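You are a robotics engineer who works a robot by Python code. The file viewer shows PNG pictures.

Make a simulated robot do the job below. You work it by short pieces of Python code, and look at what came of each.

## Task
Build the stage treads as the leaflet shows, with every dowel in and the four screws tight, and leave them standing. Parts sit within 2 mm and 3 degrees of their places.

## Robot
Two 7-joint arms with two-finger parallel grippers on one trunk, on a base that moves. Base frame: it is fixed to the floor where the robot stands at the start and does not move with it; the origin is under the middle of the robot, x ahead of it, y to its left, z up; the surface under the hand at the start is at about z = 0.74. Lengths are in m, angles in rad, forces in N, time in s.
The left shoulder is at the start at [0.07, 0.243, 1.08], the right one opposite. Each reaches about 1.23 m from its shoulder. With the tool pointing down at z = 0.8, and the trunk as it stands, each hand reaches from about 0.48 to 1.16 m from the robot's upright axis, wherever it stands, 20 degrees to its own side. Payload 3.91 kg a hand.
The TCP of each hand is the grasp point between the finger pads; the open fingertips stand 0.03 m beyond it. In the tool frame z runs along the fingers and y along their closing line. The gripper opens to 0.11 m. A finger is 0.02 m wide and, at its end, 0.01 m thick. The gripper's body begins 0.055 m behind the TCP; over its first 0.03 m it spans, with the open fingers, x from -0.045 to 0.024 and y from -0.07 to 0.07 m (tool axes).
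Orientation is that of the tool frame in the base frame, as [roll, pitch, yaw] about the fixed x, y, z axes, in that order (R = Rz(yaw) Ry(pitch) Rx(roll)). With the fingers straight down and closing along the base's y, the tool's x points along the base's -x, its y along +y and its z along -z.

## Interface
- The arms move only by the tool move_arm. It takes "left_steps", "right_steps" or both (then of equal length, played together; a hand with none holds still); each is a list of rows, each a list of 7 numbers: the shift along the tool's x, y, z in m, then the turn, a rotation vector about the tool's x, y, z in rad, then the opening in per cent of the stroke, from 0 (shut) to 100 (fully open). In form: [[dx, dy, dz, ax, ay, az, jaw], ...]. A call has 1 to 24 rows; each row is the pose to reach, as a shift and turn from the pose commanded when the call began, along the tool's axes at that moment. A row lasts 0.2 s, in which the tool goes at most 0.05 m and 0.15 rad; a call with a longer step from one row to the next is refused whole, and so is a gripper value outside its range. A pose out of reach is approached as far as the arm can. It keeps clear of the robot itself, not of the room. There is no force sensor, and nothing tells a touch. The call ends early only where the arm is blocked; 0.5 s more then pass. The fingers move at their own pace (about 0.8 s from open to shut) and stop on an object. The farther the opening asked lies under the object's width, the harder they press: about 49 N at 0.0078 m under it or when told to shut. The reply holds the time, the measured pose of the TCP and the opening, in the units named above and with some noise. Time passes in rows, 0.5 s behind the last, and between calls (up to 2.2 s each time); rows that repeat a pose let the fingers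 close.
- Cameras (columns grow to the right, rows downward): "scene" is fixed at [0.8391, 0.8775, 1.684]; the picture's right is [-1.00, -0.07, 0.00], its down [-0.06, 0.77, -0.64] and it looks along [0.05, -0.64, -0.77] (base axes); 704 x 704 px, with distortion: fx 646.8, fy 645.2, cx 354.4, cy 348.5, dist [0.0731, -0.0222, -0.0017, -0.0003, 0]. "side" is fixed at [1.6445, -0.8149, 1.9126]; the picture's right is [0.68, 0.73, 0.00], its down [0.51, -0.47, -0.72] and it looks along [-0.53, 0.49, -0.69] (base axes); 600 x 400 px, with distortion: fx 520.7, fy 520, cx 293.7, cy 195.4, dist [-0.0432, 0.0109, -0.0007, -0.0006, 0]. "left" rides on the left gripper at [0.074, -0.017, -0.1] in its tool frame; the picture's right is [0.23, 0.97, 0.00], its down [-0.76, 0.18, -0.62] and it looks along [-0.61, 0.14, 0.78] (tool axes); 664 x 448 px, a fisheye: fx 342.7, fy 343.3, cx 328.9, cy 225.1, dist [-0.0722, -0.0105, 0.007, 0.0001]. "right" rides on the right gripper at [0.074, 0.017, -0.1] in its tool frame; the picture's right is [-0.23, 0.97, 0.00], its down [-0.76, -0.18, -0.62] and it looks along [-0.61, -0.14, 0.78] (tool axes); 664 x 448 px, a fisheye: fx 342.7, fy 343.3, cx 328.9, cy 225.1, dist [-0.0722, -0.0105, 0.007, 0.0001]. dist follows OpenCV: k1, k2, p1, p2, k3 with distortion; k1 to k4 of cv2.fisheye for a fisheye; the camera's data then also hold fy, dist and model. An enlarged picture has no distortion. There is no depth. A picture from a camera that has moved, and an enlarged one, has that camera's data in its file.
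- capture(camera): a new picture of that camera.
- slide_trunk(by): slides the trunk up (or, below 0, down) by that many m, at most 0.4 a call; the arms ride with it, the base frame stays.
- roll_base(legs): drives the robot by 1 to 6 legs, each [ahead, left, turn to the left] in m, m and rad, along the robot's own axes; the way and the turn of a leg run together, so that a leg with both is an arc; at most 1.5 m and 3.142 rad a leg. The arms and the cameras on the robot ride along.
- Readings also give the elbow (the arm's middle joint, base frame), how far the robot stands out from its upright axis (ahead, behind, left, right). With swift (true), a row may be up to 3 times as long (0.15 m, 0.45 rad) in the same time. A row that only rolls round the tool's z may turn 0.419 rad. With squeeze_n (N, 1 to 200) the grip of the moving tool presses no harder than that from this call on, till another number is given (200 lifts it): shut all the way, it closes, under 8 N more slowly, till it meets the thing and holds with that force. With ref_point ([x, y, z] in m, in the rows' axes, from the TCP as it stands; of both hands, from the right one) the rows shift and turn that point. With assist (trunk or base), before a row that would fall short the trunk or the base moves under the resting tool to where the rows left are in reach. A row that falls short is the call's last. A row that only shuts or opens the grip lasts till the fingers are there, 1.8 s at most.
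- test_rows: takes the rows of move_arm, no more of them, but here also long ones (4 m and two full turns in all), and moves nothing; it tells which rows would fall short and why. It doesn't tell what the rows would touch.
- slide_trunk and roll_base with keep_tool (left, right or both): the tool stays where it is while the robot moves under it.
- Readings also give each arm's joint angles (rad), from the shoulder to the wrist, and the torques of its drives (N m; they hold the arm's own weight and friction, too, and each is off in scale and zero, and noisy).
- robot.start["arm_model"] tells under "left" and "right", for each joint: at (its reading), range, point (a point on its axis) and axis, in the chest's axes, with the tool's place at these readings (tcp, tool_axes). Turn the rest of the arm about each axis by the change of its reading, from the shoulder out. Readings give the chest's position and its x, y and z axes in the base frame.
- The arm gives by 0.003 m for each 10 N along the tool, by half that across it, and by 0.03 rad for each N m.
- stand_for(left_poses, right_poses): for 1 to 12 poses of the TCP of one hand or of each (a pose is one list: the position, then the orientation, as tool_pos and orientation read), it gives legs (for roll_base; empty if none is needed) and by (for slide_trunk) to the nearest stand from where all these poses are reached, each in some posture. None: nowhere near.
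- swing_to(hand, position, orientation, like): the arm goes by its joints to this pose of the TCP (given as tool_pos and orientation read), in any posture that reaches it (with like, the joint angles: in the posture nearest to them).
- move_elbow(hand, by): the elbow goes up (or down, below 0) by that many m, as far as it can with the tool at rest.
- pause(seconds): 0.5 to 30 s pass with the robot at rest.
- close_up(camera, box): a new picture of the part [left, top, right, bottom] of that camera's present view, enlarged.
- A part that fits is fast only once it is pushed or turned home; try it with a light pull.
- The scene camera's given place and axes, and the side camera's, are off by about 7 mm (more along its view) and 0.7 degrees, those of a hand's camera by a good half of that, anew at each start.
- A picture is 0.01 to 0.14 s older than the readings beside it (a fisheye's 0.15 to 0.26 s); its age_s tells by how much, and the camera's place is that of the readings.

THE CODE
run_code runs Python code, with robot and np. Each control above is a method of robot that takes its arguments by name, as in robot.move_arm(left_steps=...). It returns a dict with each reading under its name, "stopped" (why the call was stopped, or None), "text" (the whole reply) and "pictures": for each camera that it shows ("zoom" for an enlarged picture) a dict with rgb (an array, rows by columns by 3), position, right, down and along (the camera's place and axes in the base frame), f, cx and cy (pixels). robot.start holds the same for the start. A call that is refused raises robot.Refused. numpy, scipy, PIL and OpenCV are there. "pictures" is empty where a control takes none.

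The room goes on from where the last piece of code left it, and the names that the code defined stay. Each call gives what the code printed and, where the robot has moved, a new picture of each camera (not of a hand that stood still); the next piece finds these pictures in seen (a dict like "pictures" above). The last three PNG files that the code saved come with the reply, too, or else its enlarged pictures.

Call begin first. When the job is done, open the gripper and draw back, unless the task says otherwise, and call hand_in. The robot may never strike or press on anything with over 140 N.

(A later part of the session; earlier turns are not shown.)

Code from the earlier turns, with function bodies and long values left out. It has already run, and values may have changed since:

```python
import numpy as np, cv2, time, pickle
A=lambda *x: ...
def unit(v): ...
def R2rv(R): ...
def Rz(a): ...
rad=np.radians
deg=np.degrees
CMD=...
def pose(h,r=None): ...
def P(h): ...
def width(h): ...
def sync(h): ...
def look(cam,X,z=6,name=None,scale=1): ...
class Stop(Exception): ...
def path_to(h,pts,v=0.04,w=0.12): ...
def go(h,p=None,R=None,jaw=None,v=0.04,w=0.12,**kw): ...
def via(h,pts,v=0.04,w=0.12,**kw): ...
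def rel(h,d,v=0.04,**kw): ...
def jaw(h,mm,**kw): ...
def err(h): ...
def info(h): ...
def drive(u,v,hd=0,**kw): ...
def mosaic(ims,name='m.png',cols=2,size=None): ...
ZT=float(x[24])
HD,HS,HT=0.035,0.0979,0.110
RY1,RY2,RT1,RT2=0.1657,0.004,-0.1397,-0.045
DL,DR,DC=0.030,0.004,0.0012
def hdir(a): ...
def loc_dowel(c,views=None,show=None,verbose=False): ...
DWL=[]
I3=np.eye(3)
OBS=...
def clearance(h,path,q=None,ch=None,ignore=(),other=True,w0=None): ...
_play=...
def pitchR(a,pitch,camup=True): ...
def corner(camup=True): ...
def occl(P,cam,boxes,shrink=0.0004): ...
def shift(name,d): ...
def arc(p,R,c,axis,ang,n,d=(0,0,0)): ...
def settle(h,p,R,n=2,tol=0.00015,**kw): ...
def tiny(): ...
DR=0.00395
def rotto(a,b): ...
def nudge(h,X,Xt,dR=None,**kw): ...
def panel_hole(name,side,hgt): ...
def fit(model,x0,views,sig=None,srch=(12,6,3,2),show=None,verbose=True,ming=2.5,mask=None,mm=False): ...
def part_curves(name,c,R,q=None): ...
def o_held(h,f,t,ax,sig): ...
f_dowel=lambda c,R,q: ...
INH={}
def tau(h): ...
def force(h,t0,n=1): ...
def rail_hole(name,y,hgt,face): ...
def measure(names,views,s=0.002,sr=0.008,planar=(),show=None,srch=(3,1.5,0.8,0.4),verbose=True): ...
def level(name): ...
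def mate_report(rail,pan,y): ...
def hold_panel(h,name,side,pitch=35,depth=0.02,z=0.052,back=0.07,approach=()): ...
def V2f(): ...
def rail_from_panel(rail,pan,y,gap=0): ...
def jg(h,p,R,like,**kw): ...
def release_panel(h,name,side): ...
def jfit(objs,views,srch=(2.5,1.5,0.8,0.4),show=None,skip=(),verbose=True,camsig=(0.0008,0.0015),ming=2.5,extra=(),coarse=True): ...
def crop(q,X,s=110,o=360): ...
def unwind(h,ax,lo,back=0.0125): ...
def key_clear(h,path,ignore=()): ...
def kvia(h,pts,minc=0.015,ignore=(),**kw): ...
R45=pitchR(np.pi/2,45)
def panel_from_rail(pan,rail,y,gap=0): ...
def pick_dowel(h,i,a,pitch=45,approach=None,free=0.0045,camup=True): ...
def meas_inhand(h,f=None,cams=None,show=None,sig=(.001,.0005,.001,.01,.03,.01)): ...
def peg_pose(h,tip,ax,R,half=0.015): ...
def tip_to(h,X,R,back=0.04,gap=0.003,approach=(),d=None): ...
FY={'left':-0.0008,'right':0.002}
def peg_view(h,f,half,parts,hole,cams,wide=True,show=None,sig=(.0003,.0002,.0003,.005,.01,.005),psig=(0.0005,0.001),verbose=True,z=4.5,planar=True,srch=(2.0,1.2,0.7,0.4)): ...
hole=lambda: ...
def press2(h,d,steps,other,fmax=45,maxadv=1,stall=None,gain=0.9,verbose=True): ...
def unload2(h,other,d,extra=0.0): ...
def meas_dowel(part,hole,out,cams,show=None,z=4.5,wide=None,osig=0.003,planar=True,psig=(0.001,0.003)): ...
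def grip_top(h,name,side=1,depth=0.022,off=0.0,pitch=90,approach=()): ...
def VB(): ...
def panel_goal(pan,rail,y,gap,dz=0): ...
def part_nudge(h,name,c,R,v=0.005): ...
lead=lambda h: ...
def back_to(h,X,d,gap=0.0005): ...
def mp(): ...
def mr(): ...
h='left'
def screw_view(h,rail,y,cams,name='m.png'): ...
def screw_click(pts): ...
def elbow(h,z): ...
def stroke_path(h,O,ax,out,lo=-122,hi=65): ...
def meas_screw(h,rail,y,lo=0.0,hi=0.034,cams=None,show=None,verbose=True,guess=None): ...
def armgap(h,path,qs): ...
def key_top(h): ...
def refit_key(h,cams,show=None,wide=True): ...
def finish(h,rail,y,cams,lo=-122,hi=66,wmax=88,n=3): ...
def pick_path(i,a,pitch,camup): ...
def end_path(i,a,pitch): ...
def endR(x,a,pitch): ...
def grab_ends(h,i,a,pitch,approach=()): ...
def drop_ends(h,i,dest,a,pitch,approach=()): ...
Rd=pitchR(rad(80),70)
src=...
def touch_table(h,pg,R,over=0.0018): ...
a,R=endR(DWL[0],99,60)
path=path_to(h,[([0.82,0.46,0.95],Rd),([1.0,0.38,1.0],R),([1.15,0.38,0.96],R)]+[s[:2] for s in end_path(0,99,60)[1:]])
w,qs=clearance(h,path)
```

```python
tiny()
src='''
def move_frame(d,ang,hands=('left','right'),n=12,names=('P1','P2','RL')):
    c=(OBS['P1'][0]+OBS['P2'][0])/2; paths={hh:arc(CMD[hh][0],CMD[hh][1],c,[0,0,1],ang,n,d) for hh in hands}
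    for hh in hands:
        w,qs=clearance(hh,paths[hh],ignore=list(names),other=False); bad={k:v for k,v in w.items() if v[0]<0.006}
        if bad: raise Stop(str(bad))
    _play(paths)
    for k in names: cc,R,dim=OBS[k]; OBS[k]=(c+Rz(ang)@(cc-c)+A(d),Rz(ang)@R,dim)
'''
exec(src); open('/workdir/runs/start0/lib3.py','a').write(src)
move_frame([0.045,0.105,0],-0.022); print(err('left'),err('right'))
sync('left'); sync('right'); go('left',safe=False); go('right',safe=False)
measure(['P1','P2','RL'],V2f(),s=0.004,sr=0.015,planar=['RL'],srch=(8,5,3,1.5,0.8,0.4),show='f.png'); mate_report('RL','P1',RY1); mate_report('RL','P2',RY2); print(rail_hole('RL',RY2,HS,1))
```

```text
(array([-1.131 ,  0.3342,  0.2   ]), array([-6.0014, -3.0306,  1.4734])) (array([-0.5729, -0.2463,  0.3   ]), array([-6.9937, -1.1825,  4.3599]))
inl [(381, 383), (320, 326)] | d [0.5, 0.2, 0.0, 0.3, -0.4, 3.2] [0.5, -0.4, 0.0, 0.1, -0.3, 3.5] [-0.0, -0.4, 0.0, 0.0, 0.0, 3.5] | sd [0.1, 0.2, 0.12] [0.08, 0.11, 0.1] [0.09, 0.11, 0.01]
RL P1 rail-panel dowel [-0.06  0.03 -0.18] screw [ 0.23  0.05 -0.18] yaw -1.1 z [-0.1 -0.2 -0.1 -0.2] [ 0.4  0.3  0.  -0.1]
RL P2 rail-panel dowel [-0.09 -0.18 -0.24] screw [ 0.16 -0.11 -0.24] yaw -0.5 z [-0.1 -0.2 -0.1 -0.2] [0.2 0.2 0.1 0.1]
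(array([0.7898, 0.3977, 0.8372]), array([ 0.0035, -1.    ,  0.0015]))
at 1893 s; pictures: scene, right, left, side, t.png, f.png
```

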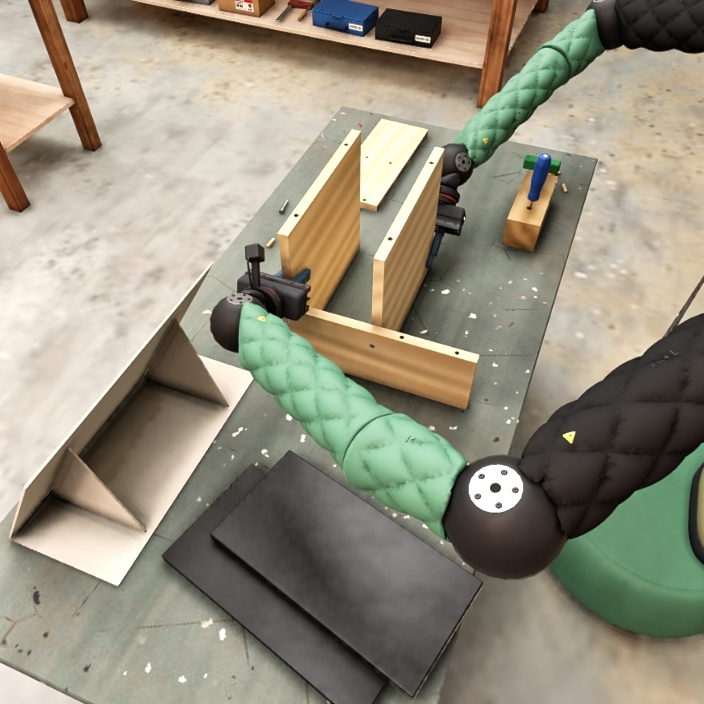

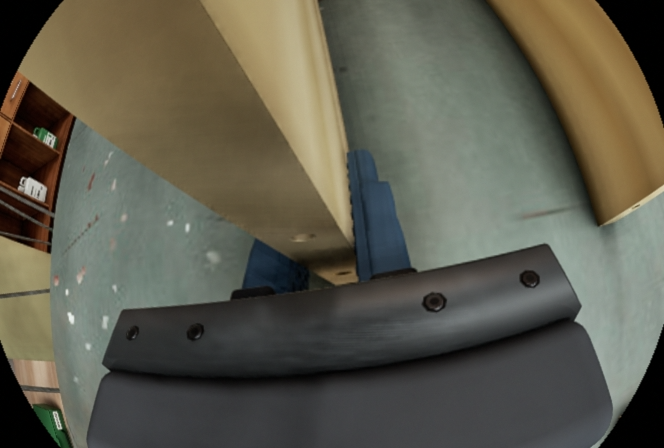

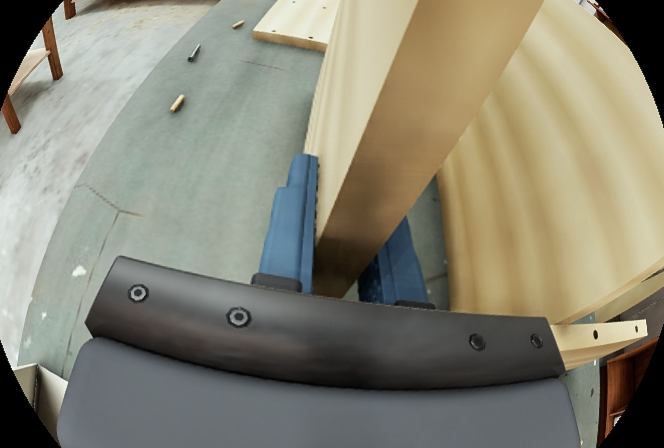

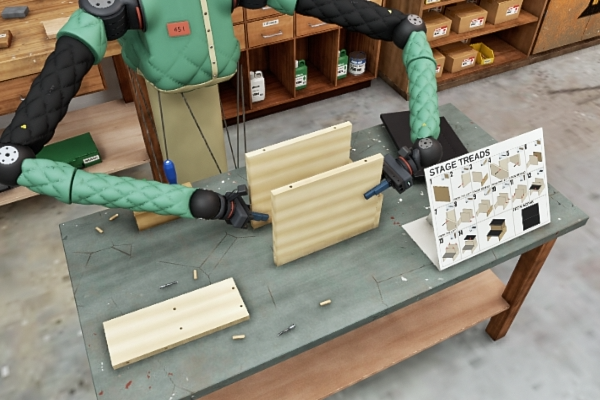

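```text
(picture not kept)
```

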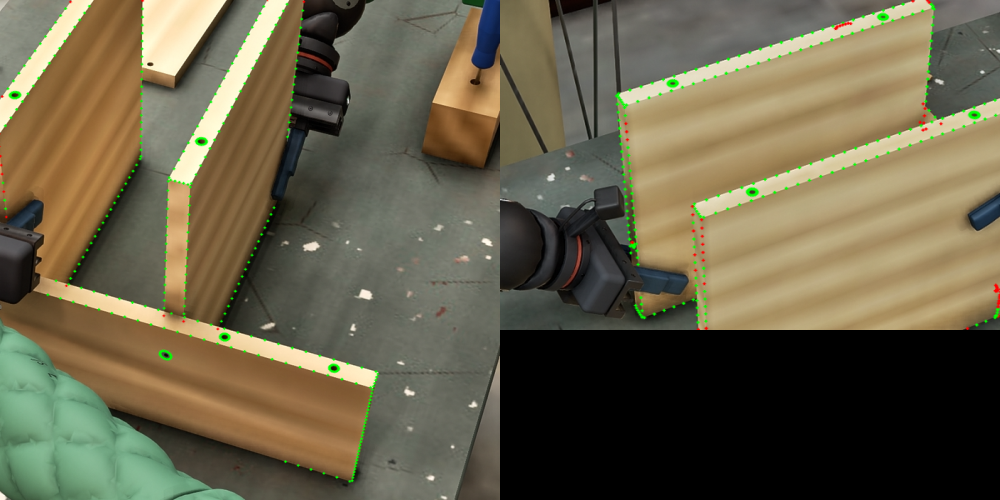

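```python
tiny()
release_panel('right','P2',-1); release_panel('left','P1',1)
via('right',[([0.84,-0.1,0.9],None),([0.92,-0.15,0.95],None)]); via('left',[([0.86,0.55,0.95],None)]); drive(0.15,-0.03)
measure(['P1','P2','RL'],V2f(),s=0.002,sr=0.006,planar=['RL'],verbose=False)
O,oax=rail_hole('RL',RY2,HD+0.003,1); tip_to('left',O,pitchR(np.arctan2(oax[1],oax[0]),25),gap=0.003); back_to('left',O,oax,0.0005); info('left')
src='''
def pick_dowel(h,i,a,pitch=45,approach=None,free=0.0045,camup=True,loc=True):
    x=loc_dowel(DWL[i]) if loc else DWL[i]; a=x[2]+np.round((rad(a)-x[2])/np.pi)*np.pi; c=A(x[0],x[1],0)-hdir(a)*(DL/2-free); print('dowel',x[:2],deg(a).round(1))
    R=pitchR(a,pitch,camup); pg=A(c[0],c[1],ZT)-R@corner(camup)-R[:,1]*FY[h]*0.6
    via(h,(approach or [])+[(pg+A(0,0,0.05),R,20/1.1),(pg+A(0,0,0.012),R)]); touch_table(h,pg,R); rel(h,[0,0,0.001],safe=False)
    jaw(h,0,squeeze_n=200,safe=False); p,R=pose(h); w=width(h); rel(h,[0,0,0.03],v=0.015,safe=False); print('grip %.1f %.1f'%(w*1000,width(h)*1000))
    cc=R.T@(A(x[0],x[1],ZT+DR)-A(p[0],p[1],pg[2]+0.0002)); cc[1]=FY[h]; INH[h]=(cc,unit((R.T@hdir(a))*A(1,0,1))); print(INH[h])
'''
exec(src); open('/workdir/runs/start0/lib3.py','a').write(src)
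h='right'; pick_dowel(h,3,86,approach=[([1.08,-0.1,0.9],pitchR(rad(86),45))]); info(h); meas_inhand(h,show='f.png')
```

```text
base [ 0.156  -0.0352 -0.0098]
left p [0.7896 0.4302 0.7805] z [-0.001 -0.908 -0.419] x [-0.    -0.419  0.908] w 0.1 err [-1.3  1.6  1.9] [-7.  2. -9.] q [ 0.9   1.31 -1.47  1.61 -0.44  1.05 -1.96] elb [0.37 0.72 1.13]
dowel [1.1303 0.12  ] 85.6
touch dz 0.2 lag 2.6 F 9 grip 6.0 6.0
(array([0.001 , 0.002 , 0.0349]), array([0.7067, 0.    , 0.7075]))
right p [1.1263 0.0953 0.796 ] z [ 0.054  0.701 -0.711] x [0.054 0.709 0.703] w 6.0 err [-2.8  0.4 -0.5] [-6.  4. -0.] q [ 1.25  0.2  -1.56  0.94 -1.1   0.83 -1.08] elb [ 0.73 -0.35  1.06]
inl [(9, 17), (13, 16), (12, 16)] | d [0.1, -0.1, 0.1, 2.1, 2.2, -2.1] [-3.8, -0.4, 1.7, 0.0, 0.0, 0.1] | sd [0.31, 0.12, 0.58] [0.22, 0.33, 0.59]
inhand [ 1.14  1.91 35.07] [ 0.708 -0.003  0.706]
at 1920 s; pictures: scene, right, left, side, t.png, f.png
```

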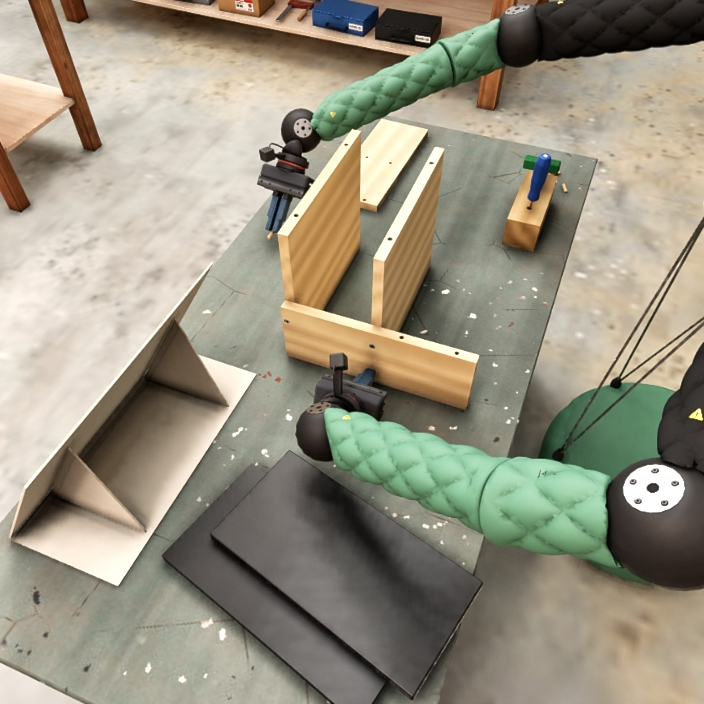

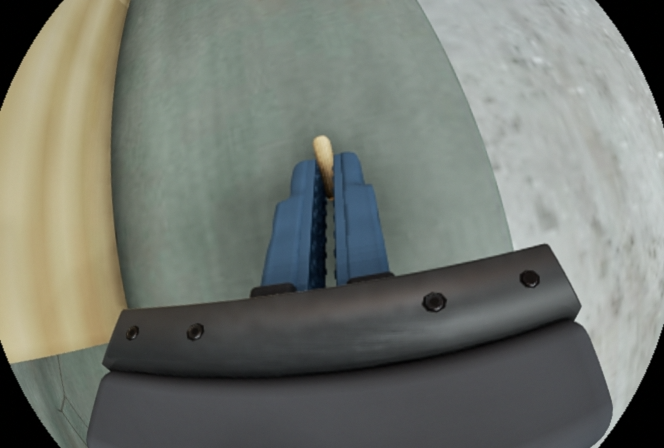

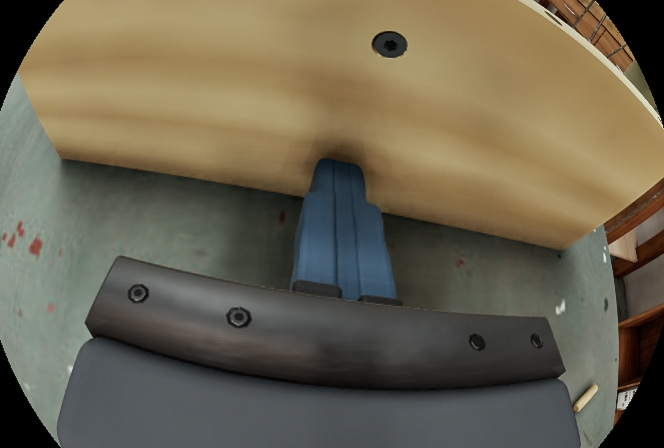

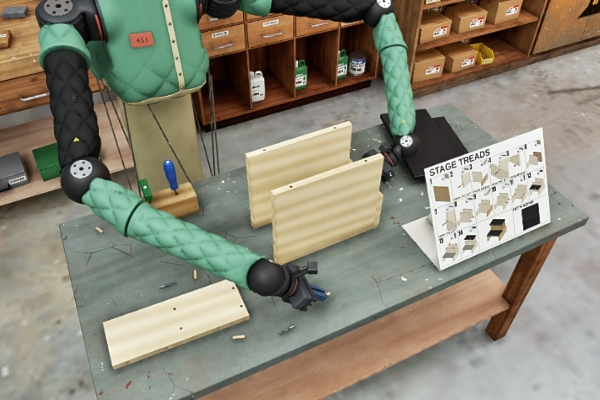

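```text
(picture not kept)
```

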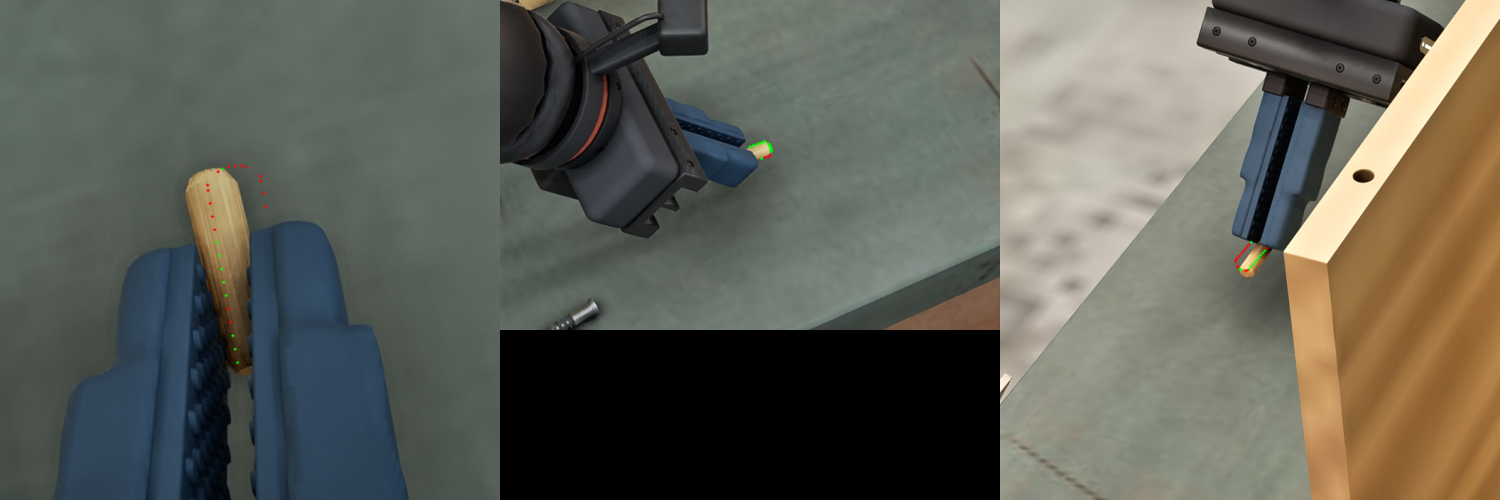

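```python
tiny()
src='''
def meas_inhand(h,f=None,cams=None,show=None,yaws=(-0.12,-0.05,0.02,0.09)):
    f=f or f_dowel; t,ax=INH[h]; p,R=pose(h); V=[look(c,p+R@t,4.5 if c==h else 6) for c in (cams or [h,'side','scene'])]; best=[]; ax=unit(ax*A(1,0,1)); Y=A(0,1,0)
    for yw in yaws:
        o=o_held(h,f,A(t[0],FY[h]*0.6+0.006*yw,t[2]),unit(ax+Y*yw),(.001,.001,.001,.04,.04,.04)); o['hand']=h
        (dc,dR),=jfit([o],V,verbose=False,coarse=False,srch=(2.5,1.5,0.8,0.4),camsig=(0.0012,0.001)); pt,Rt=jfit.tool[h]; best.append((fit.inl[0][0]*2+sum(a for a,b in fit.inl[1:]),Rt.T@(dc-pt),Rt.T@dR[:,2],fit.inl))
    b=max(best,key=lambda b:b[0]); (dc,dR),=jfit([o_held(h,f,b[1],b[2],(.0007,.0004,.0007,.02,.02,.02))],V,verbose=False,srch=(1.5,0.8,0.4),camsig=(0.0012,0.001),show=show); pt,Rt=jfit.tool[h]
    INH[h]=(Rt.T@(dc-pt),Rt.T@dR[:,2]); print('inhand',(INH[h][0]*1000).round(2),INH[h][1].round(3),fit.inl)
'''
exec(src); open('/workdir/runs/start0/lib3.py','a').write(src)
via(h,[([1.10,-0.08,0.88],None),([0.90,-0.08,0.85],R45)]); meas_inhand(h,show='a.png')
hole=lambda:panel_hole('P2',-1,HD); H,hax=hole(); p,R=peg_pose(h,H-hax*0.010,hax,R45)
via(h,[(p-hax*0.04+A(0,0,0.02),R),(p,R)]); info(h)
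tip,dax,H,hax=peg_view(h,f_dowel,0.015,['P2'],hole,[h,'side'],show='f.png')
```

```text
inhand [ 1.54 -0.1  35.42] [ 0.688 -0.131  0.714] [(14, 17), (14, 16), (18, 31)]
right p [0.7845 0.0054 0.7994] z [ 0.087  0.71  -0.699] x [0.093 0.693 0.715] w 6.0 err [-3.4 -0.7  1.2] [-5.  6.  0.] q [ 1.26  0.68 -1.8   1.98 -1.87  0.49 -0.14] elb [ 0.63 -0.59  1.09]
inl [(89, 101), (92, 104), (142, 146)] | d [-0.2, 0.1, 0.1, -0.4, -2.0, 0.3] [-0.1, 0.2, 0.0, 0.0, 0.0, -0.1] [-0.3, 1.2, -0.1, 0.8, -0.8, 0.2] | sd [0.16, 0.09, 0.24] [0.24, 0.09, 0.01] [0.22, 0.15, 0.2]
tip-hole [-3.65 -9.9   0.7 ] axis err [-7. -0.  0.] inhand [ 1.3  0.  35.5]
at 1925 s; pictures: scene, right, side, t.png, a.png, f.png
```

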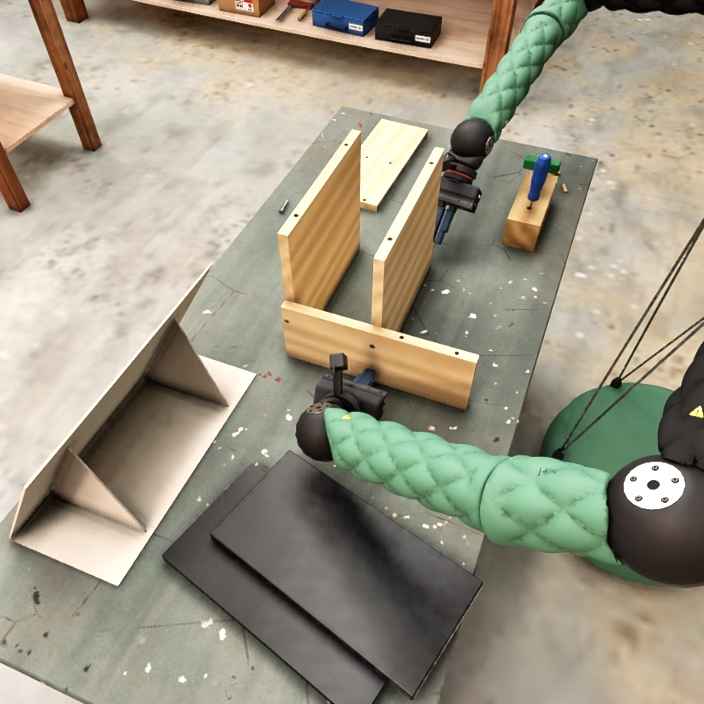

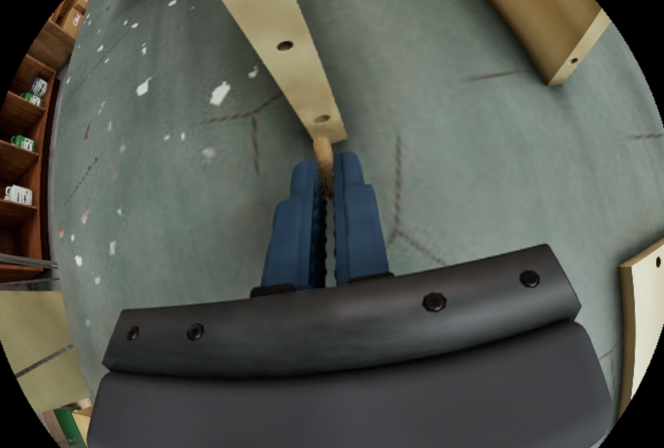

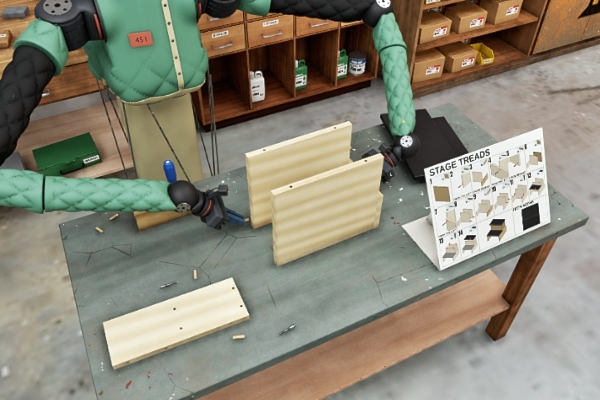

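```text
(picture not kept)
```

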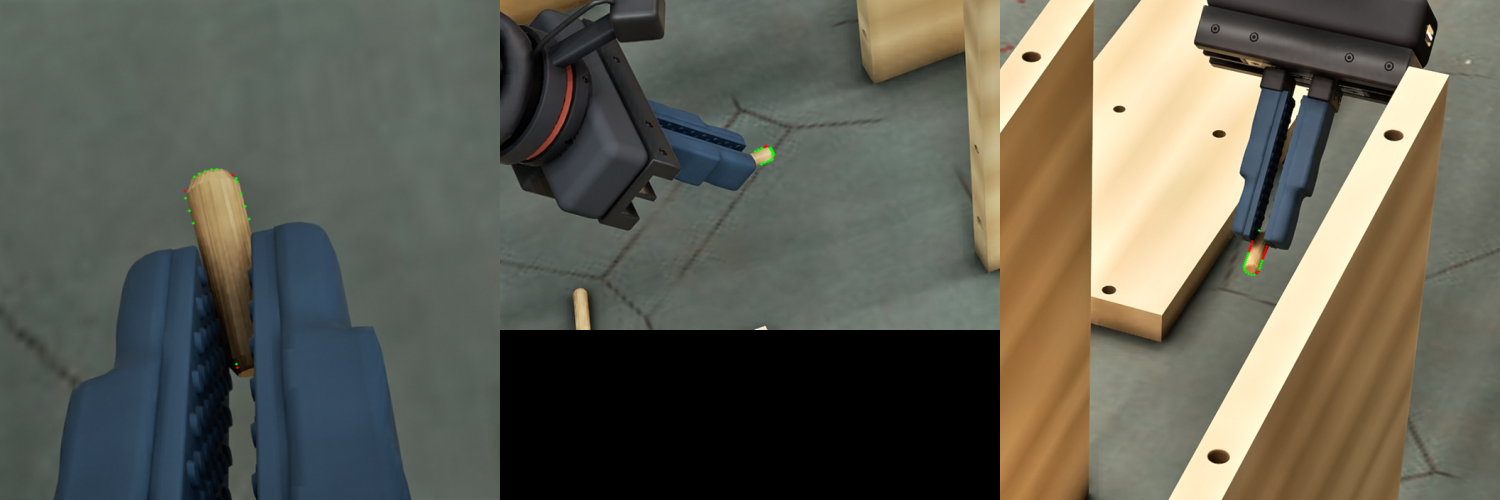

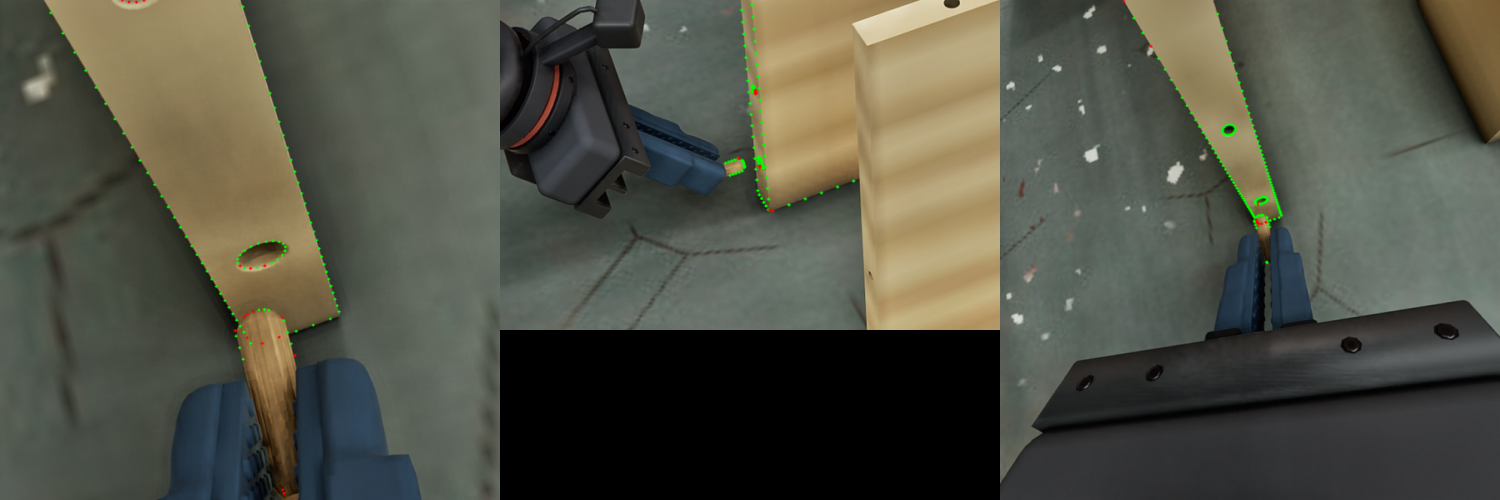

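```python
tiny()
src='''
def align_peg(h,parts,hole,cams,gaps=(0.003,0.002),tol=0.0006,first=None,**kw):
    tip,dax,H,hax=first or peg_view(h,f_dowel,0.015,parts,hole,cams,verbose=False,**kw)
    for k,gap in enumerate(list(gaps)+[gaps[-1]]*2):
        nudge(h,tip,H-hax*gap,rotto(dax,hax),v=0.006); tip,dax,H,hax=peg_view(h,f_dowel,0.015,parts,hole,cams,verbose=False,show='a.png',**kw); d=tip-H
        if np.linalg.norm(d-hax*(d@hax))<tol*(1 if k<2 else 1.5) and -(d@hax)<0.004: break
    return tip,dax,H,hax
'''
exec(src); open('/workdir/runs/start0/lib3.py','a').write(src)
tip,dax,H,hax=align_peg(h,['P2'],hole,[h,'side'],first=(tip,dax,H,hax))
nudge(h,tip,H-hax*0.001,v=0.004)
press2(h,hax,[0.0015]*4+[0.002]*5,'left',fmax=25,maxadv=0.0095)
mosaic([look('right',H,4.5),crop(look('side',H,6),H,100,400)],'m.png',2,520)
```

```text
tip-hole [-1.88 -4.45 -1.41] axis err [4. 0. 4.] inhand [ 1.1  0.  35.4]
tip-hole [ 1.18 -2.09  0.73] axis err [ 6.  0. -5.] inhand [ 1.3  0.  35.5]
tip-hole [ 2.41 -1.73  0.25] axis err [-4. -0. -6.] inhand [ 1.3  0.1 35.6]
tip-hole [-0.03 -0.89  0.35] axis err [-7. -0.  3.] inhand [ 1.1  0.1 35.7]
2:1.0/-0.0(4,0N) 3:1.2/-0.0(9,3N) 5:3.1/0.0(6,-0N) 6:3.1/0.0(10,1N) 8:5.6/0.2(9,1N) 10:6.7/0.3(11,0N) 12:7.1/-0.6(14,2N) 14:8.1/-0.6(18,3N) 16:10.6/-0.1(18,4N) lateral [0.6 0.  1.2]
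at 1932 s; pictures: scene, right, side, t.png, a.png, m.png
```

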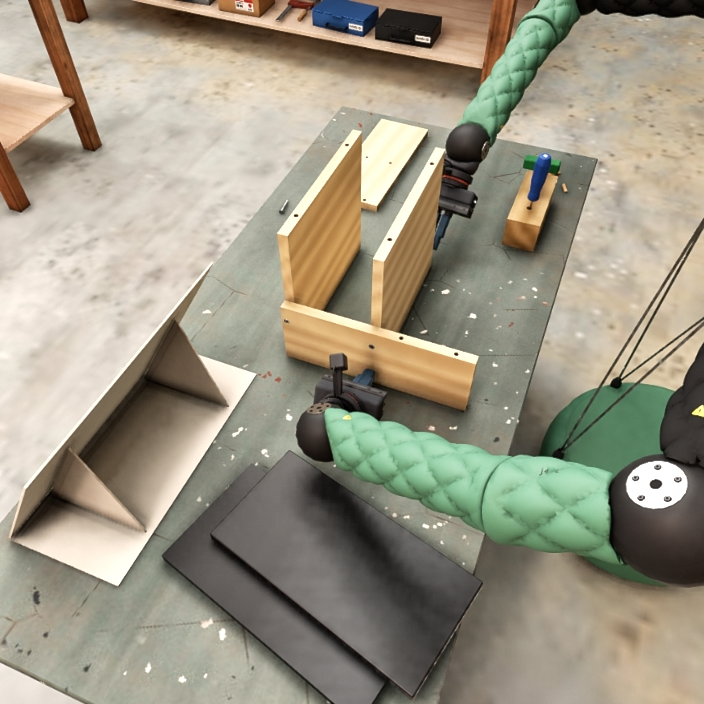

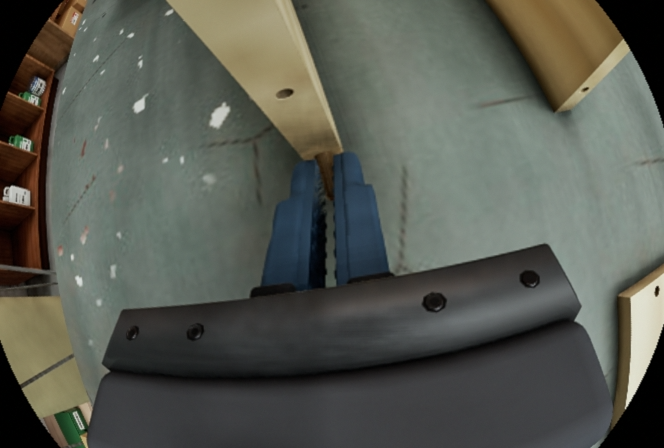

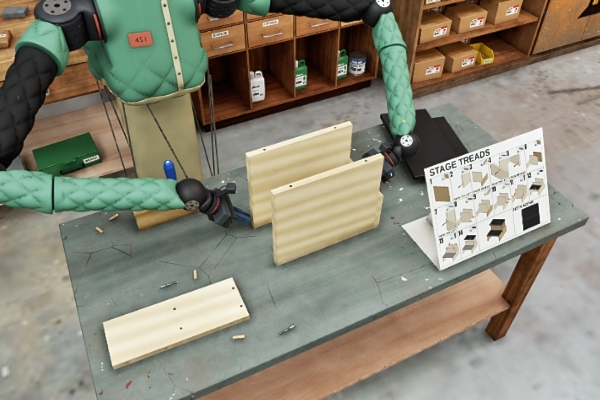

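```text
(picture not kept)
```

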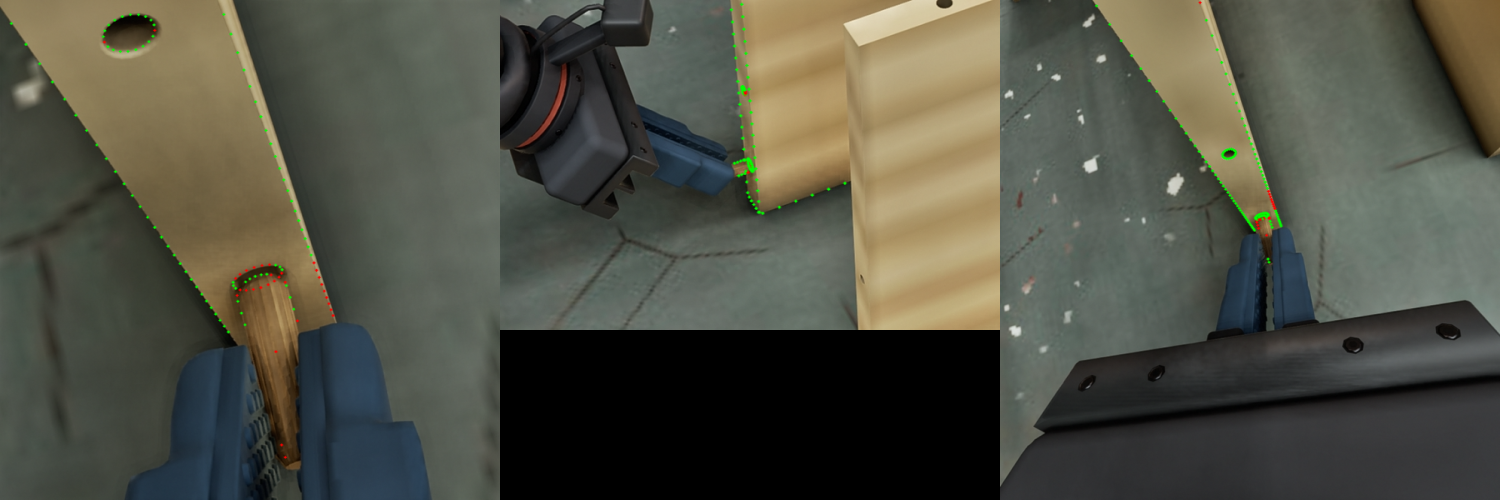

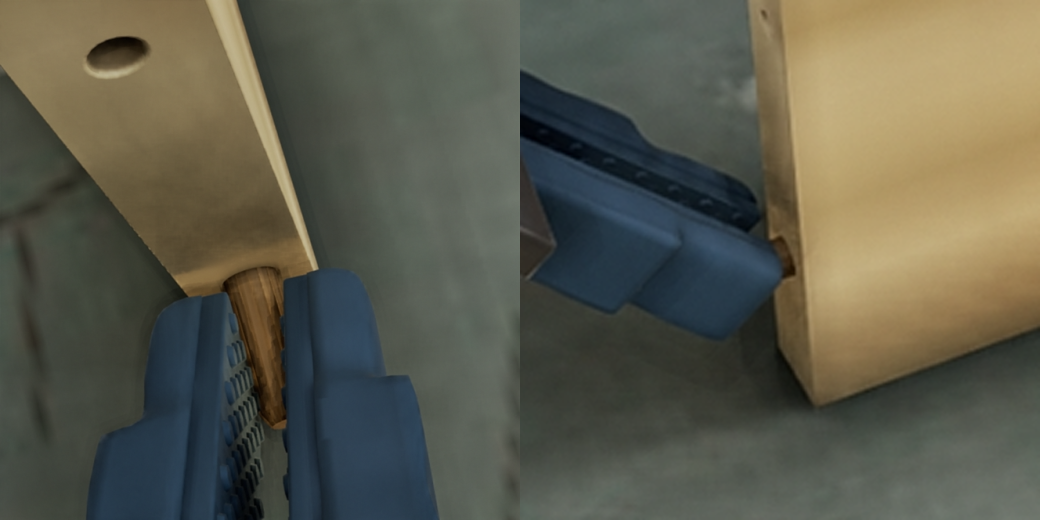

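```python
tiny()
src='''
LEAD={k:A(0.0085,FY[k]*0.6,0.03) for k in FY}
def press_home(h,other,part,hole,cams,out=0.022,fmax=47,final=0.010):
    H,hax=hole(); unload2(h,other,hax); jaw(h,22,safe=False); R0=CMD[h][1]; rel(h,-hax*0.014+A(0,0,0.02),v=0.01,safe=False)
    o,end=meas_dowel(part,hole,out,cams,wide=h); H,hax=hole(); Rp=pitchR(np.arctan2(hax[1],hax[0]),25); p=end-Rp@LEAD[h]
    via(h,[(P(h)-hax*0.02,None),(p-hax*0.015,Rp,0)]); jaw(h,0,safe=False); sync(h); settle(h,p-hax*0.003,Rp,2)
    press2(h,hax,[0.002]*2+[0.003]*16,other,fmax=fmax); im=look(h,H,4.5)
    unload2(h,other,hax,extra=0.002); rel(h,-hax*0.012+A(0,0,0.01),v=0.01,safe=False); go(h,P(h)+A(0,0,0.022),pitchR(np.arctan2(hax[1],hax[0]),45),jaw=20,touch='all')
    shift(part,hax*press2.log[-1][2]); o,end=meas_dowel(part,hole,final+0.001,cams,show='f.png',wide=h,psig=(0.002,0.008)); mosaic([im],'m.png',1,400); return o
'''
exec(src); open('/workdir/runs/start0/lib3.py','a').write(src)
press_home(h,'left','P2',hole,[h,'side'])
```

```text
dowel out 19.86 lateral [-0.03 -0.    0.03] [(104, 118), (63, 95), (152, 173)]
2:0.8/0.0(3,-2N) 4:0.9/0.0(9,-1N) 7:1.1/-0.0(16,-0N) 10:1.2/-0.0(22,-1N) 13:3.9/2.2(20,3N) 16:5.1/2.1(29,7N) 19:7.9/2.3(33,12N) 22:7.5/2.3(39,13N) 25:9.6/2.3(42,18N) 28:12.2/2.2(45,23N) 31:12.3/2.2(50,29N) lateral [-0.8 -0.   0.8]
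dowel out 10.96 lateral [ 0.12 -0.   -0.01] [(98, 117), (81, 101), (134, 154)]
at 1946 s; pictures: scene, right, side, t.png, f.png, m.png
```

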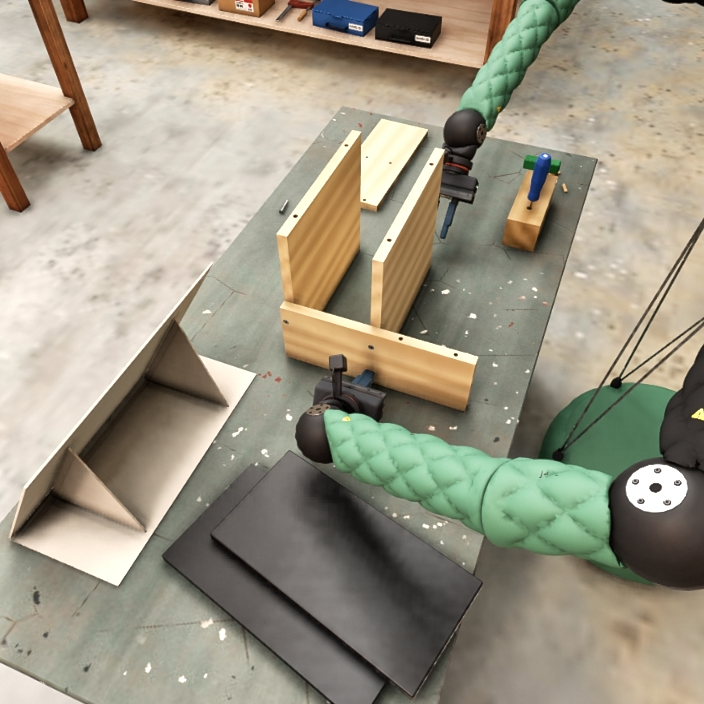

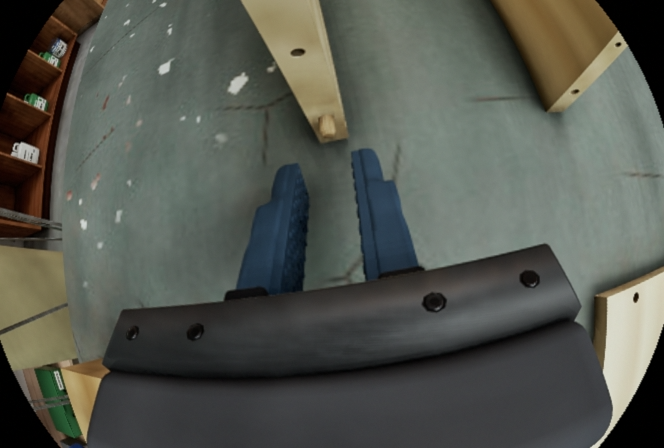

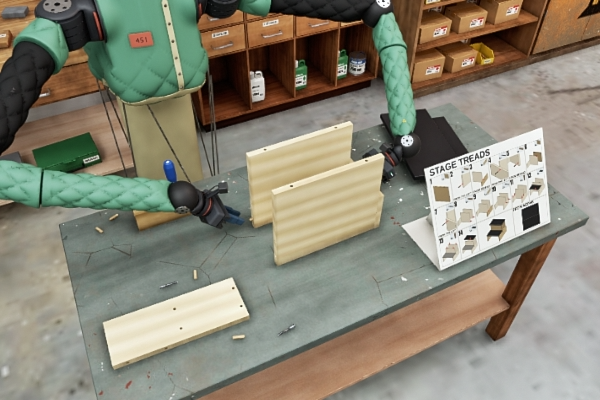

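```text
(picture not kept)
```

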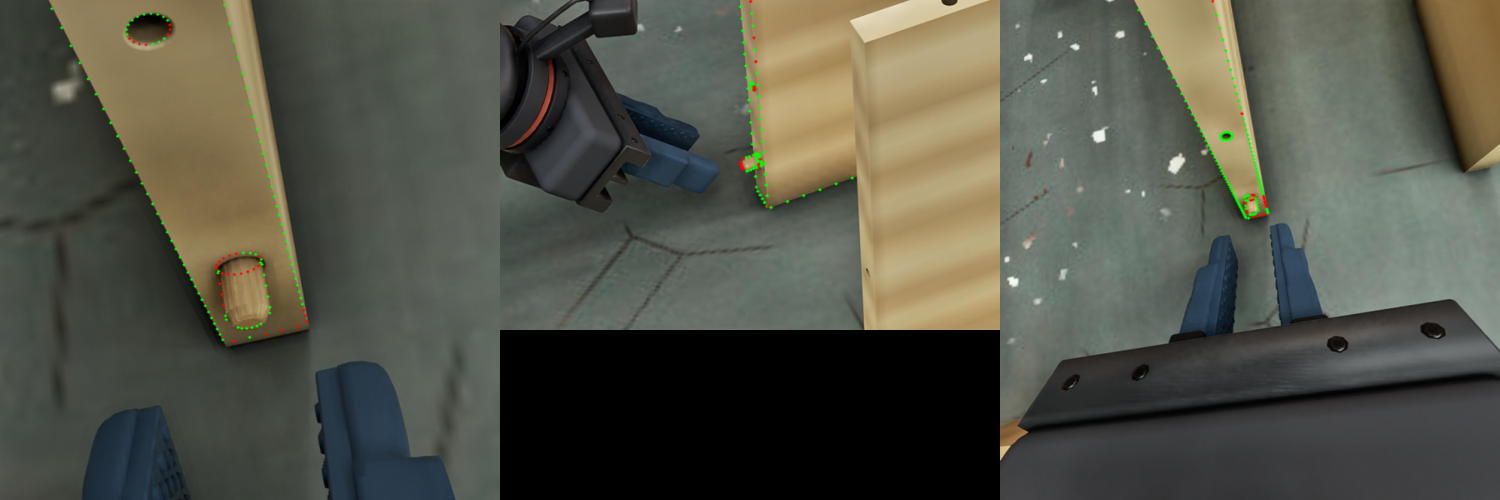

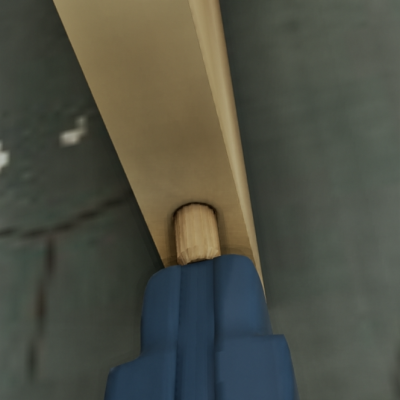

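```python
tiny()
src='''
def repress(h,other,part,hole,cams,o,fmax=62,final=0.010,big=True):
    H,hax=hole(); end=H-hax*o; Rp=pitchR(np.arctan2(hax[1],hax[0]),25); p=end-Rp@LEAD[h]
    via(h,[(P(h)-hax*0.02,None),(p-hax*0.015,Rp,0)]); jaw(h,0,safe=False); sync(h); settle(h,p-hax*0.003,Rp,2)
    press2(h,hax,[0.003]*2+([0.005]*2 if big else [])+[0.003]*18,other,fmax=fmax)
    unload2(h,other,hax,extra=0.002); rel(h,-hax*0.012+A(0,0,0.01),v=0.01,safe=False); go(h,P(h)+A(0,0,0.022),pitchR(np.arctan2(hax[1],hax[0]),45),jaw=20,touch='all')
    shift(part,hax*press2.log[-1][2]); o,end=meas_dowel(part,hole,final,cams,show='f.png',wide=h,psig=(0.002,0.008),osig=0.0015); return o
def press_home(h,other,part,hole,cams,out=0.021,fmax=62,final=0.010):
    H,hax=hole(); unload2(h,other,hax); jaw(h,22,safe=False); rel(h,-hax*0.014+A(0,0,0.02),v=0.01,safe=False)
    o,end=meas_dowel(part,hole,out,cams,wide=h); return repress(h,other,part,hole,cams,o,fmax,final,False)
'''
exec(src); open('/workdir/runs/start0/lib3.py','a').write(src)
repress(h,'left','P2',hole,[h,'side'],0.0108)
```

```text
3:3.0/-0.0(1,1N) 6:3.3/-1.3(9,0N) 11:4.9/1.3(19,6N) 16:7.8/3.1(26,12N) 19:7.9/2.9(35,16N) 22:8.1/3.2(40,22N) 25:9.4/4.4(47,31N) 28:9.6/4.4(56,42N) 31:9.8/4.5(67,48N) lateral [ 2.5 -0.   0.7]
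dowel out 9.95 lateral [ 0.09 -0.   -0.1 ] [(76, 93), (88, 100), (103, 147)]
at 1958 s; pictures: scene, right, left, side, t.png, f.png
```

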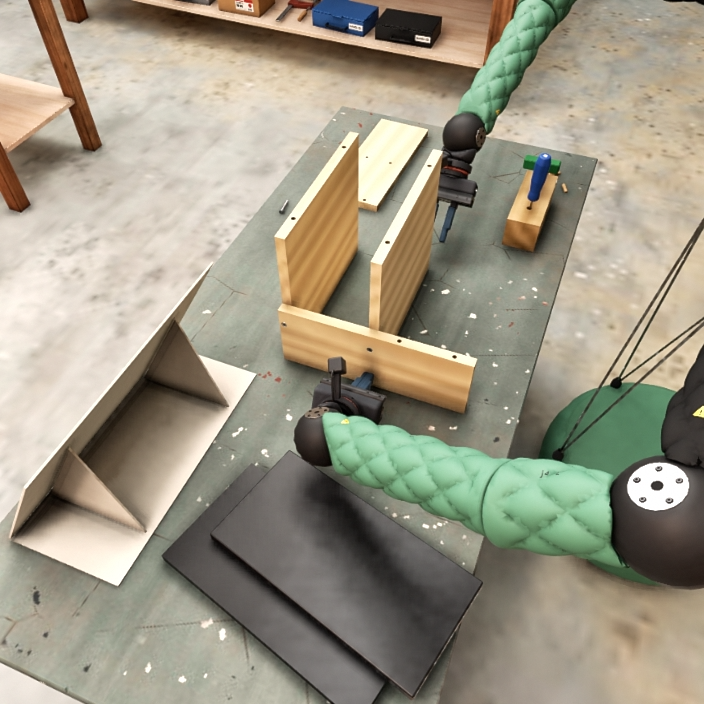

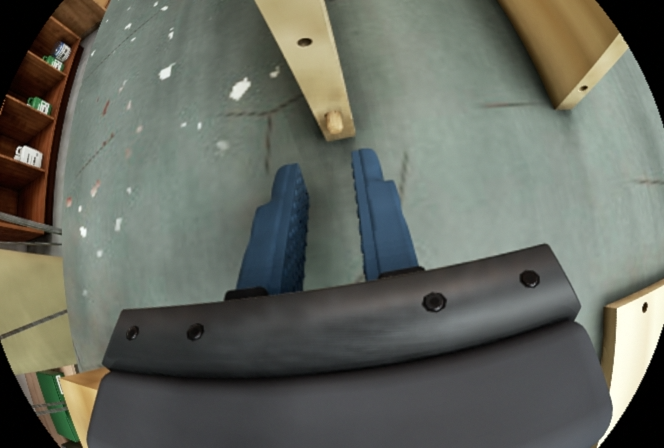

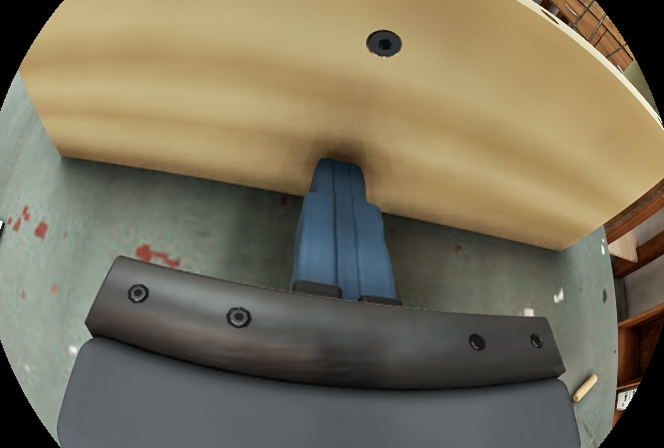

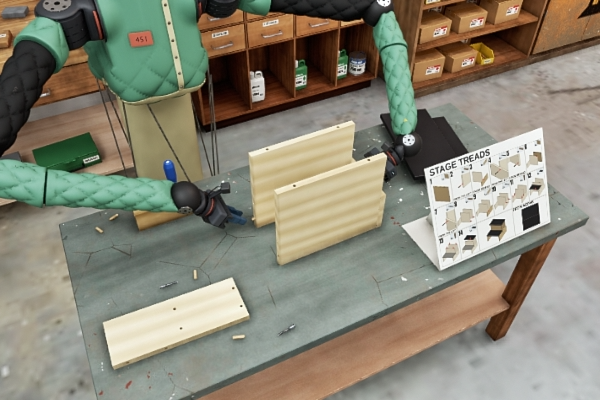

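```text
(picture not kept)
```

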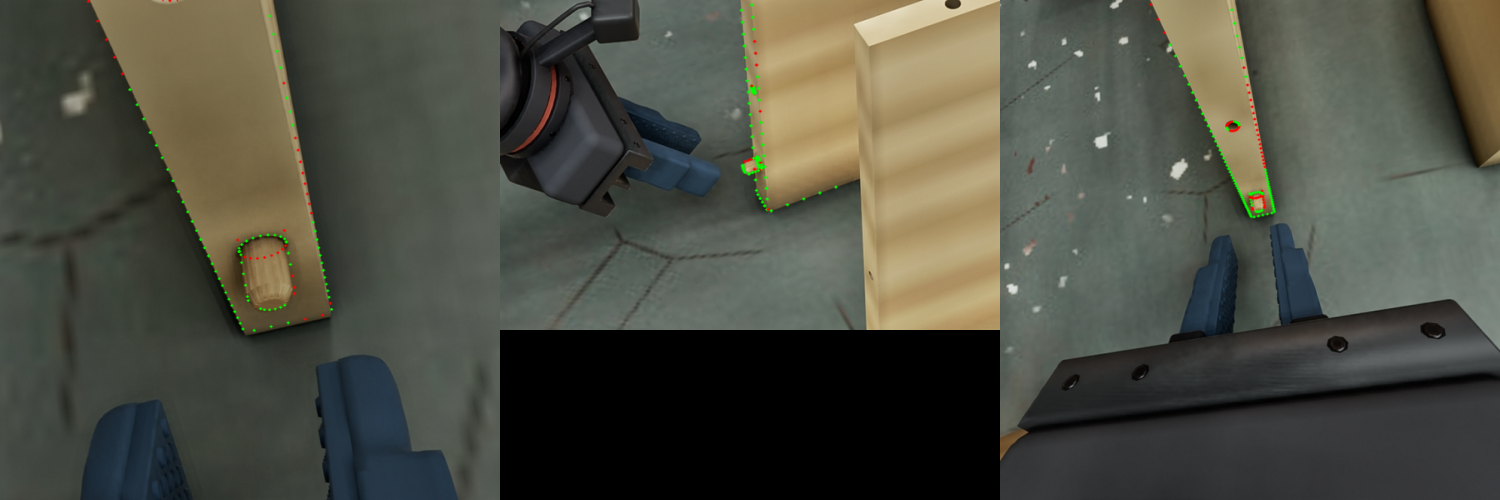

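```python
tiny()
src='''
FRAME=['RL','P2','P1']
def set_frame(ref):
    """put the other joined parts where they belong relative to part ref"""
    if ref!='RL':
        c,R,d=OBS[ref]
        if ref=='RR': panel_from_rail('P2','RR',RY2); ref='P2'
        rail_from_panel('RL',ref,RY2 if ref=='P2' else RY1); level('RL')
    panel_from_rail('P2','RL',RY2); panel_from_rail('P1','RL',RY1)
    if 'RR' in FRAME: rail_from_panel('RR','P2',RY2)
def Vf():
    c=(OBS['P1'][0]+OBS['P2'][0])/2; return [look('scene',c+A(-0.06,0.03,-0.02),2.3),look('side',c+A(-0.03,0,0),2.4)]
def refit_frame(V=None,srch=(10,6,3,1.5,0.8,0.4),show=None,verbose=True):
    V=V or Vf(); c0=(OBS['P1'][0]+OBS['P2'][0])/2; rel_={k:(OBS[k][0]-c0,OBS[k][1]) for k in FRAME}
    def f(c,R,q):
        bx={k:(c+R@t,R@Rk,OBS[k][2]) for k,(t,Rk) in rel_.items()}; cv=[]
        for k,b in bx.items():
            for e in part_curves(k,b[0],b[1],q): e['mask']=~occl(e['P'],q['position'],[x for kk,x in bx.items() if kk!=k],0.0008); cv.append(e)
        return cv
    (c,R),=jfit([dict(f=f,c=c0,R=I3,sig=[.005,.005,1e-5,1e-5,1e-5,.02])],V,srch=srch,skip=FRAME,show=show,verbose=False)
    for k,(t,Rk) in rel_.items(): OBS[k]=(c+R@t,R@Rk,OBS[k][2])
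    if verbose: O,ax=rail_hole('RL',RY2,HS,1); print('frame moved',((c-c0)*1000).round(1)[:2],'%.1f'%(R2rv(R)[2]*1000),'u_mid,v_L',O[:2].round(4),'yaw %.1f'%(ax[0]*1000),fit.inl)
'''
exec(src); open('/workdir/runs/start0/lib3.py','a').write(src)
via(h,[([0.84,-0.08,0.88],None)]); rel('left',[0,0.03,0.02],touch='all'); set_frame('P2'); refit_frame(show='a.png')
O,oax=rail_hole('RL',RY1-0.012,HD+0.003,1); tip_to('left',O,pitchR(np.arctan2(oax[1],oax[0]),25),gap=0.003,back=0.025); back_to('left',O,oax,0.0005); info('left')
pick_dowel(h,4,72,approach=[([1.05,-0.16,0.9],pitchR(rad(72),45))]); via(h,[([1.05,-0.12,0.86],None),([1.0,-0.06,0.85],R45)]); meas_inhand(h,show='f.png')
```

```text
frame moved [-0.4 -0.2] 2.5 u_mid,v_L [0.7903 0.4071] yaw 2.2 [(545, 618), (503, 566)]
left p [0.9382 0.4386 0.7816] z [ 0.007 -0.904 -0.428] x [ 0.006 -0.428  0.904] w 0.1 err [-1.8 -0.8  0.6] [6. 1. 1.] q [ 1.01  1.07 -1.44  1.26 -0.49  1.21 -1.88] elb [0.48 0.67 1.08]
dowel [ 1.1231 -0.1286] 71.4
touch dz 0.9 lag 2.1 F 8 grip 5.5 5.5
(array([0.0011, 0.002 , 0.0351]), array([ 0.7046, -0.    ,  0.7096]))
inhand [ 1.1   1.13 35.62] [ 0.695 -0.105  0.712] [(11, 17), (16, 21), (0, 0)]
at 1975 s; pictures: scene, right, left, side, t.png, a.png, f.png
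```

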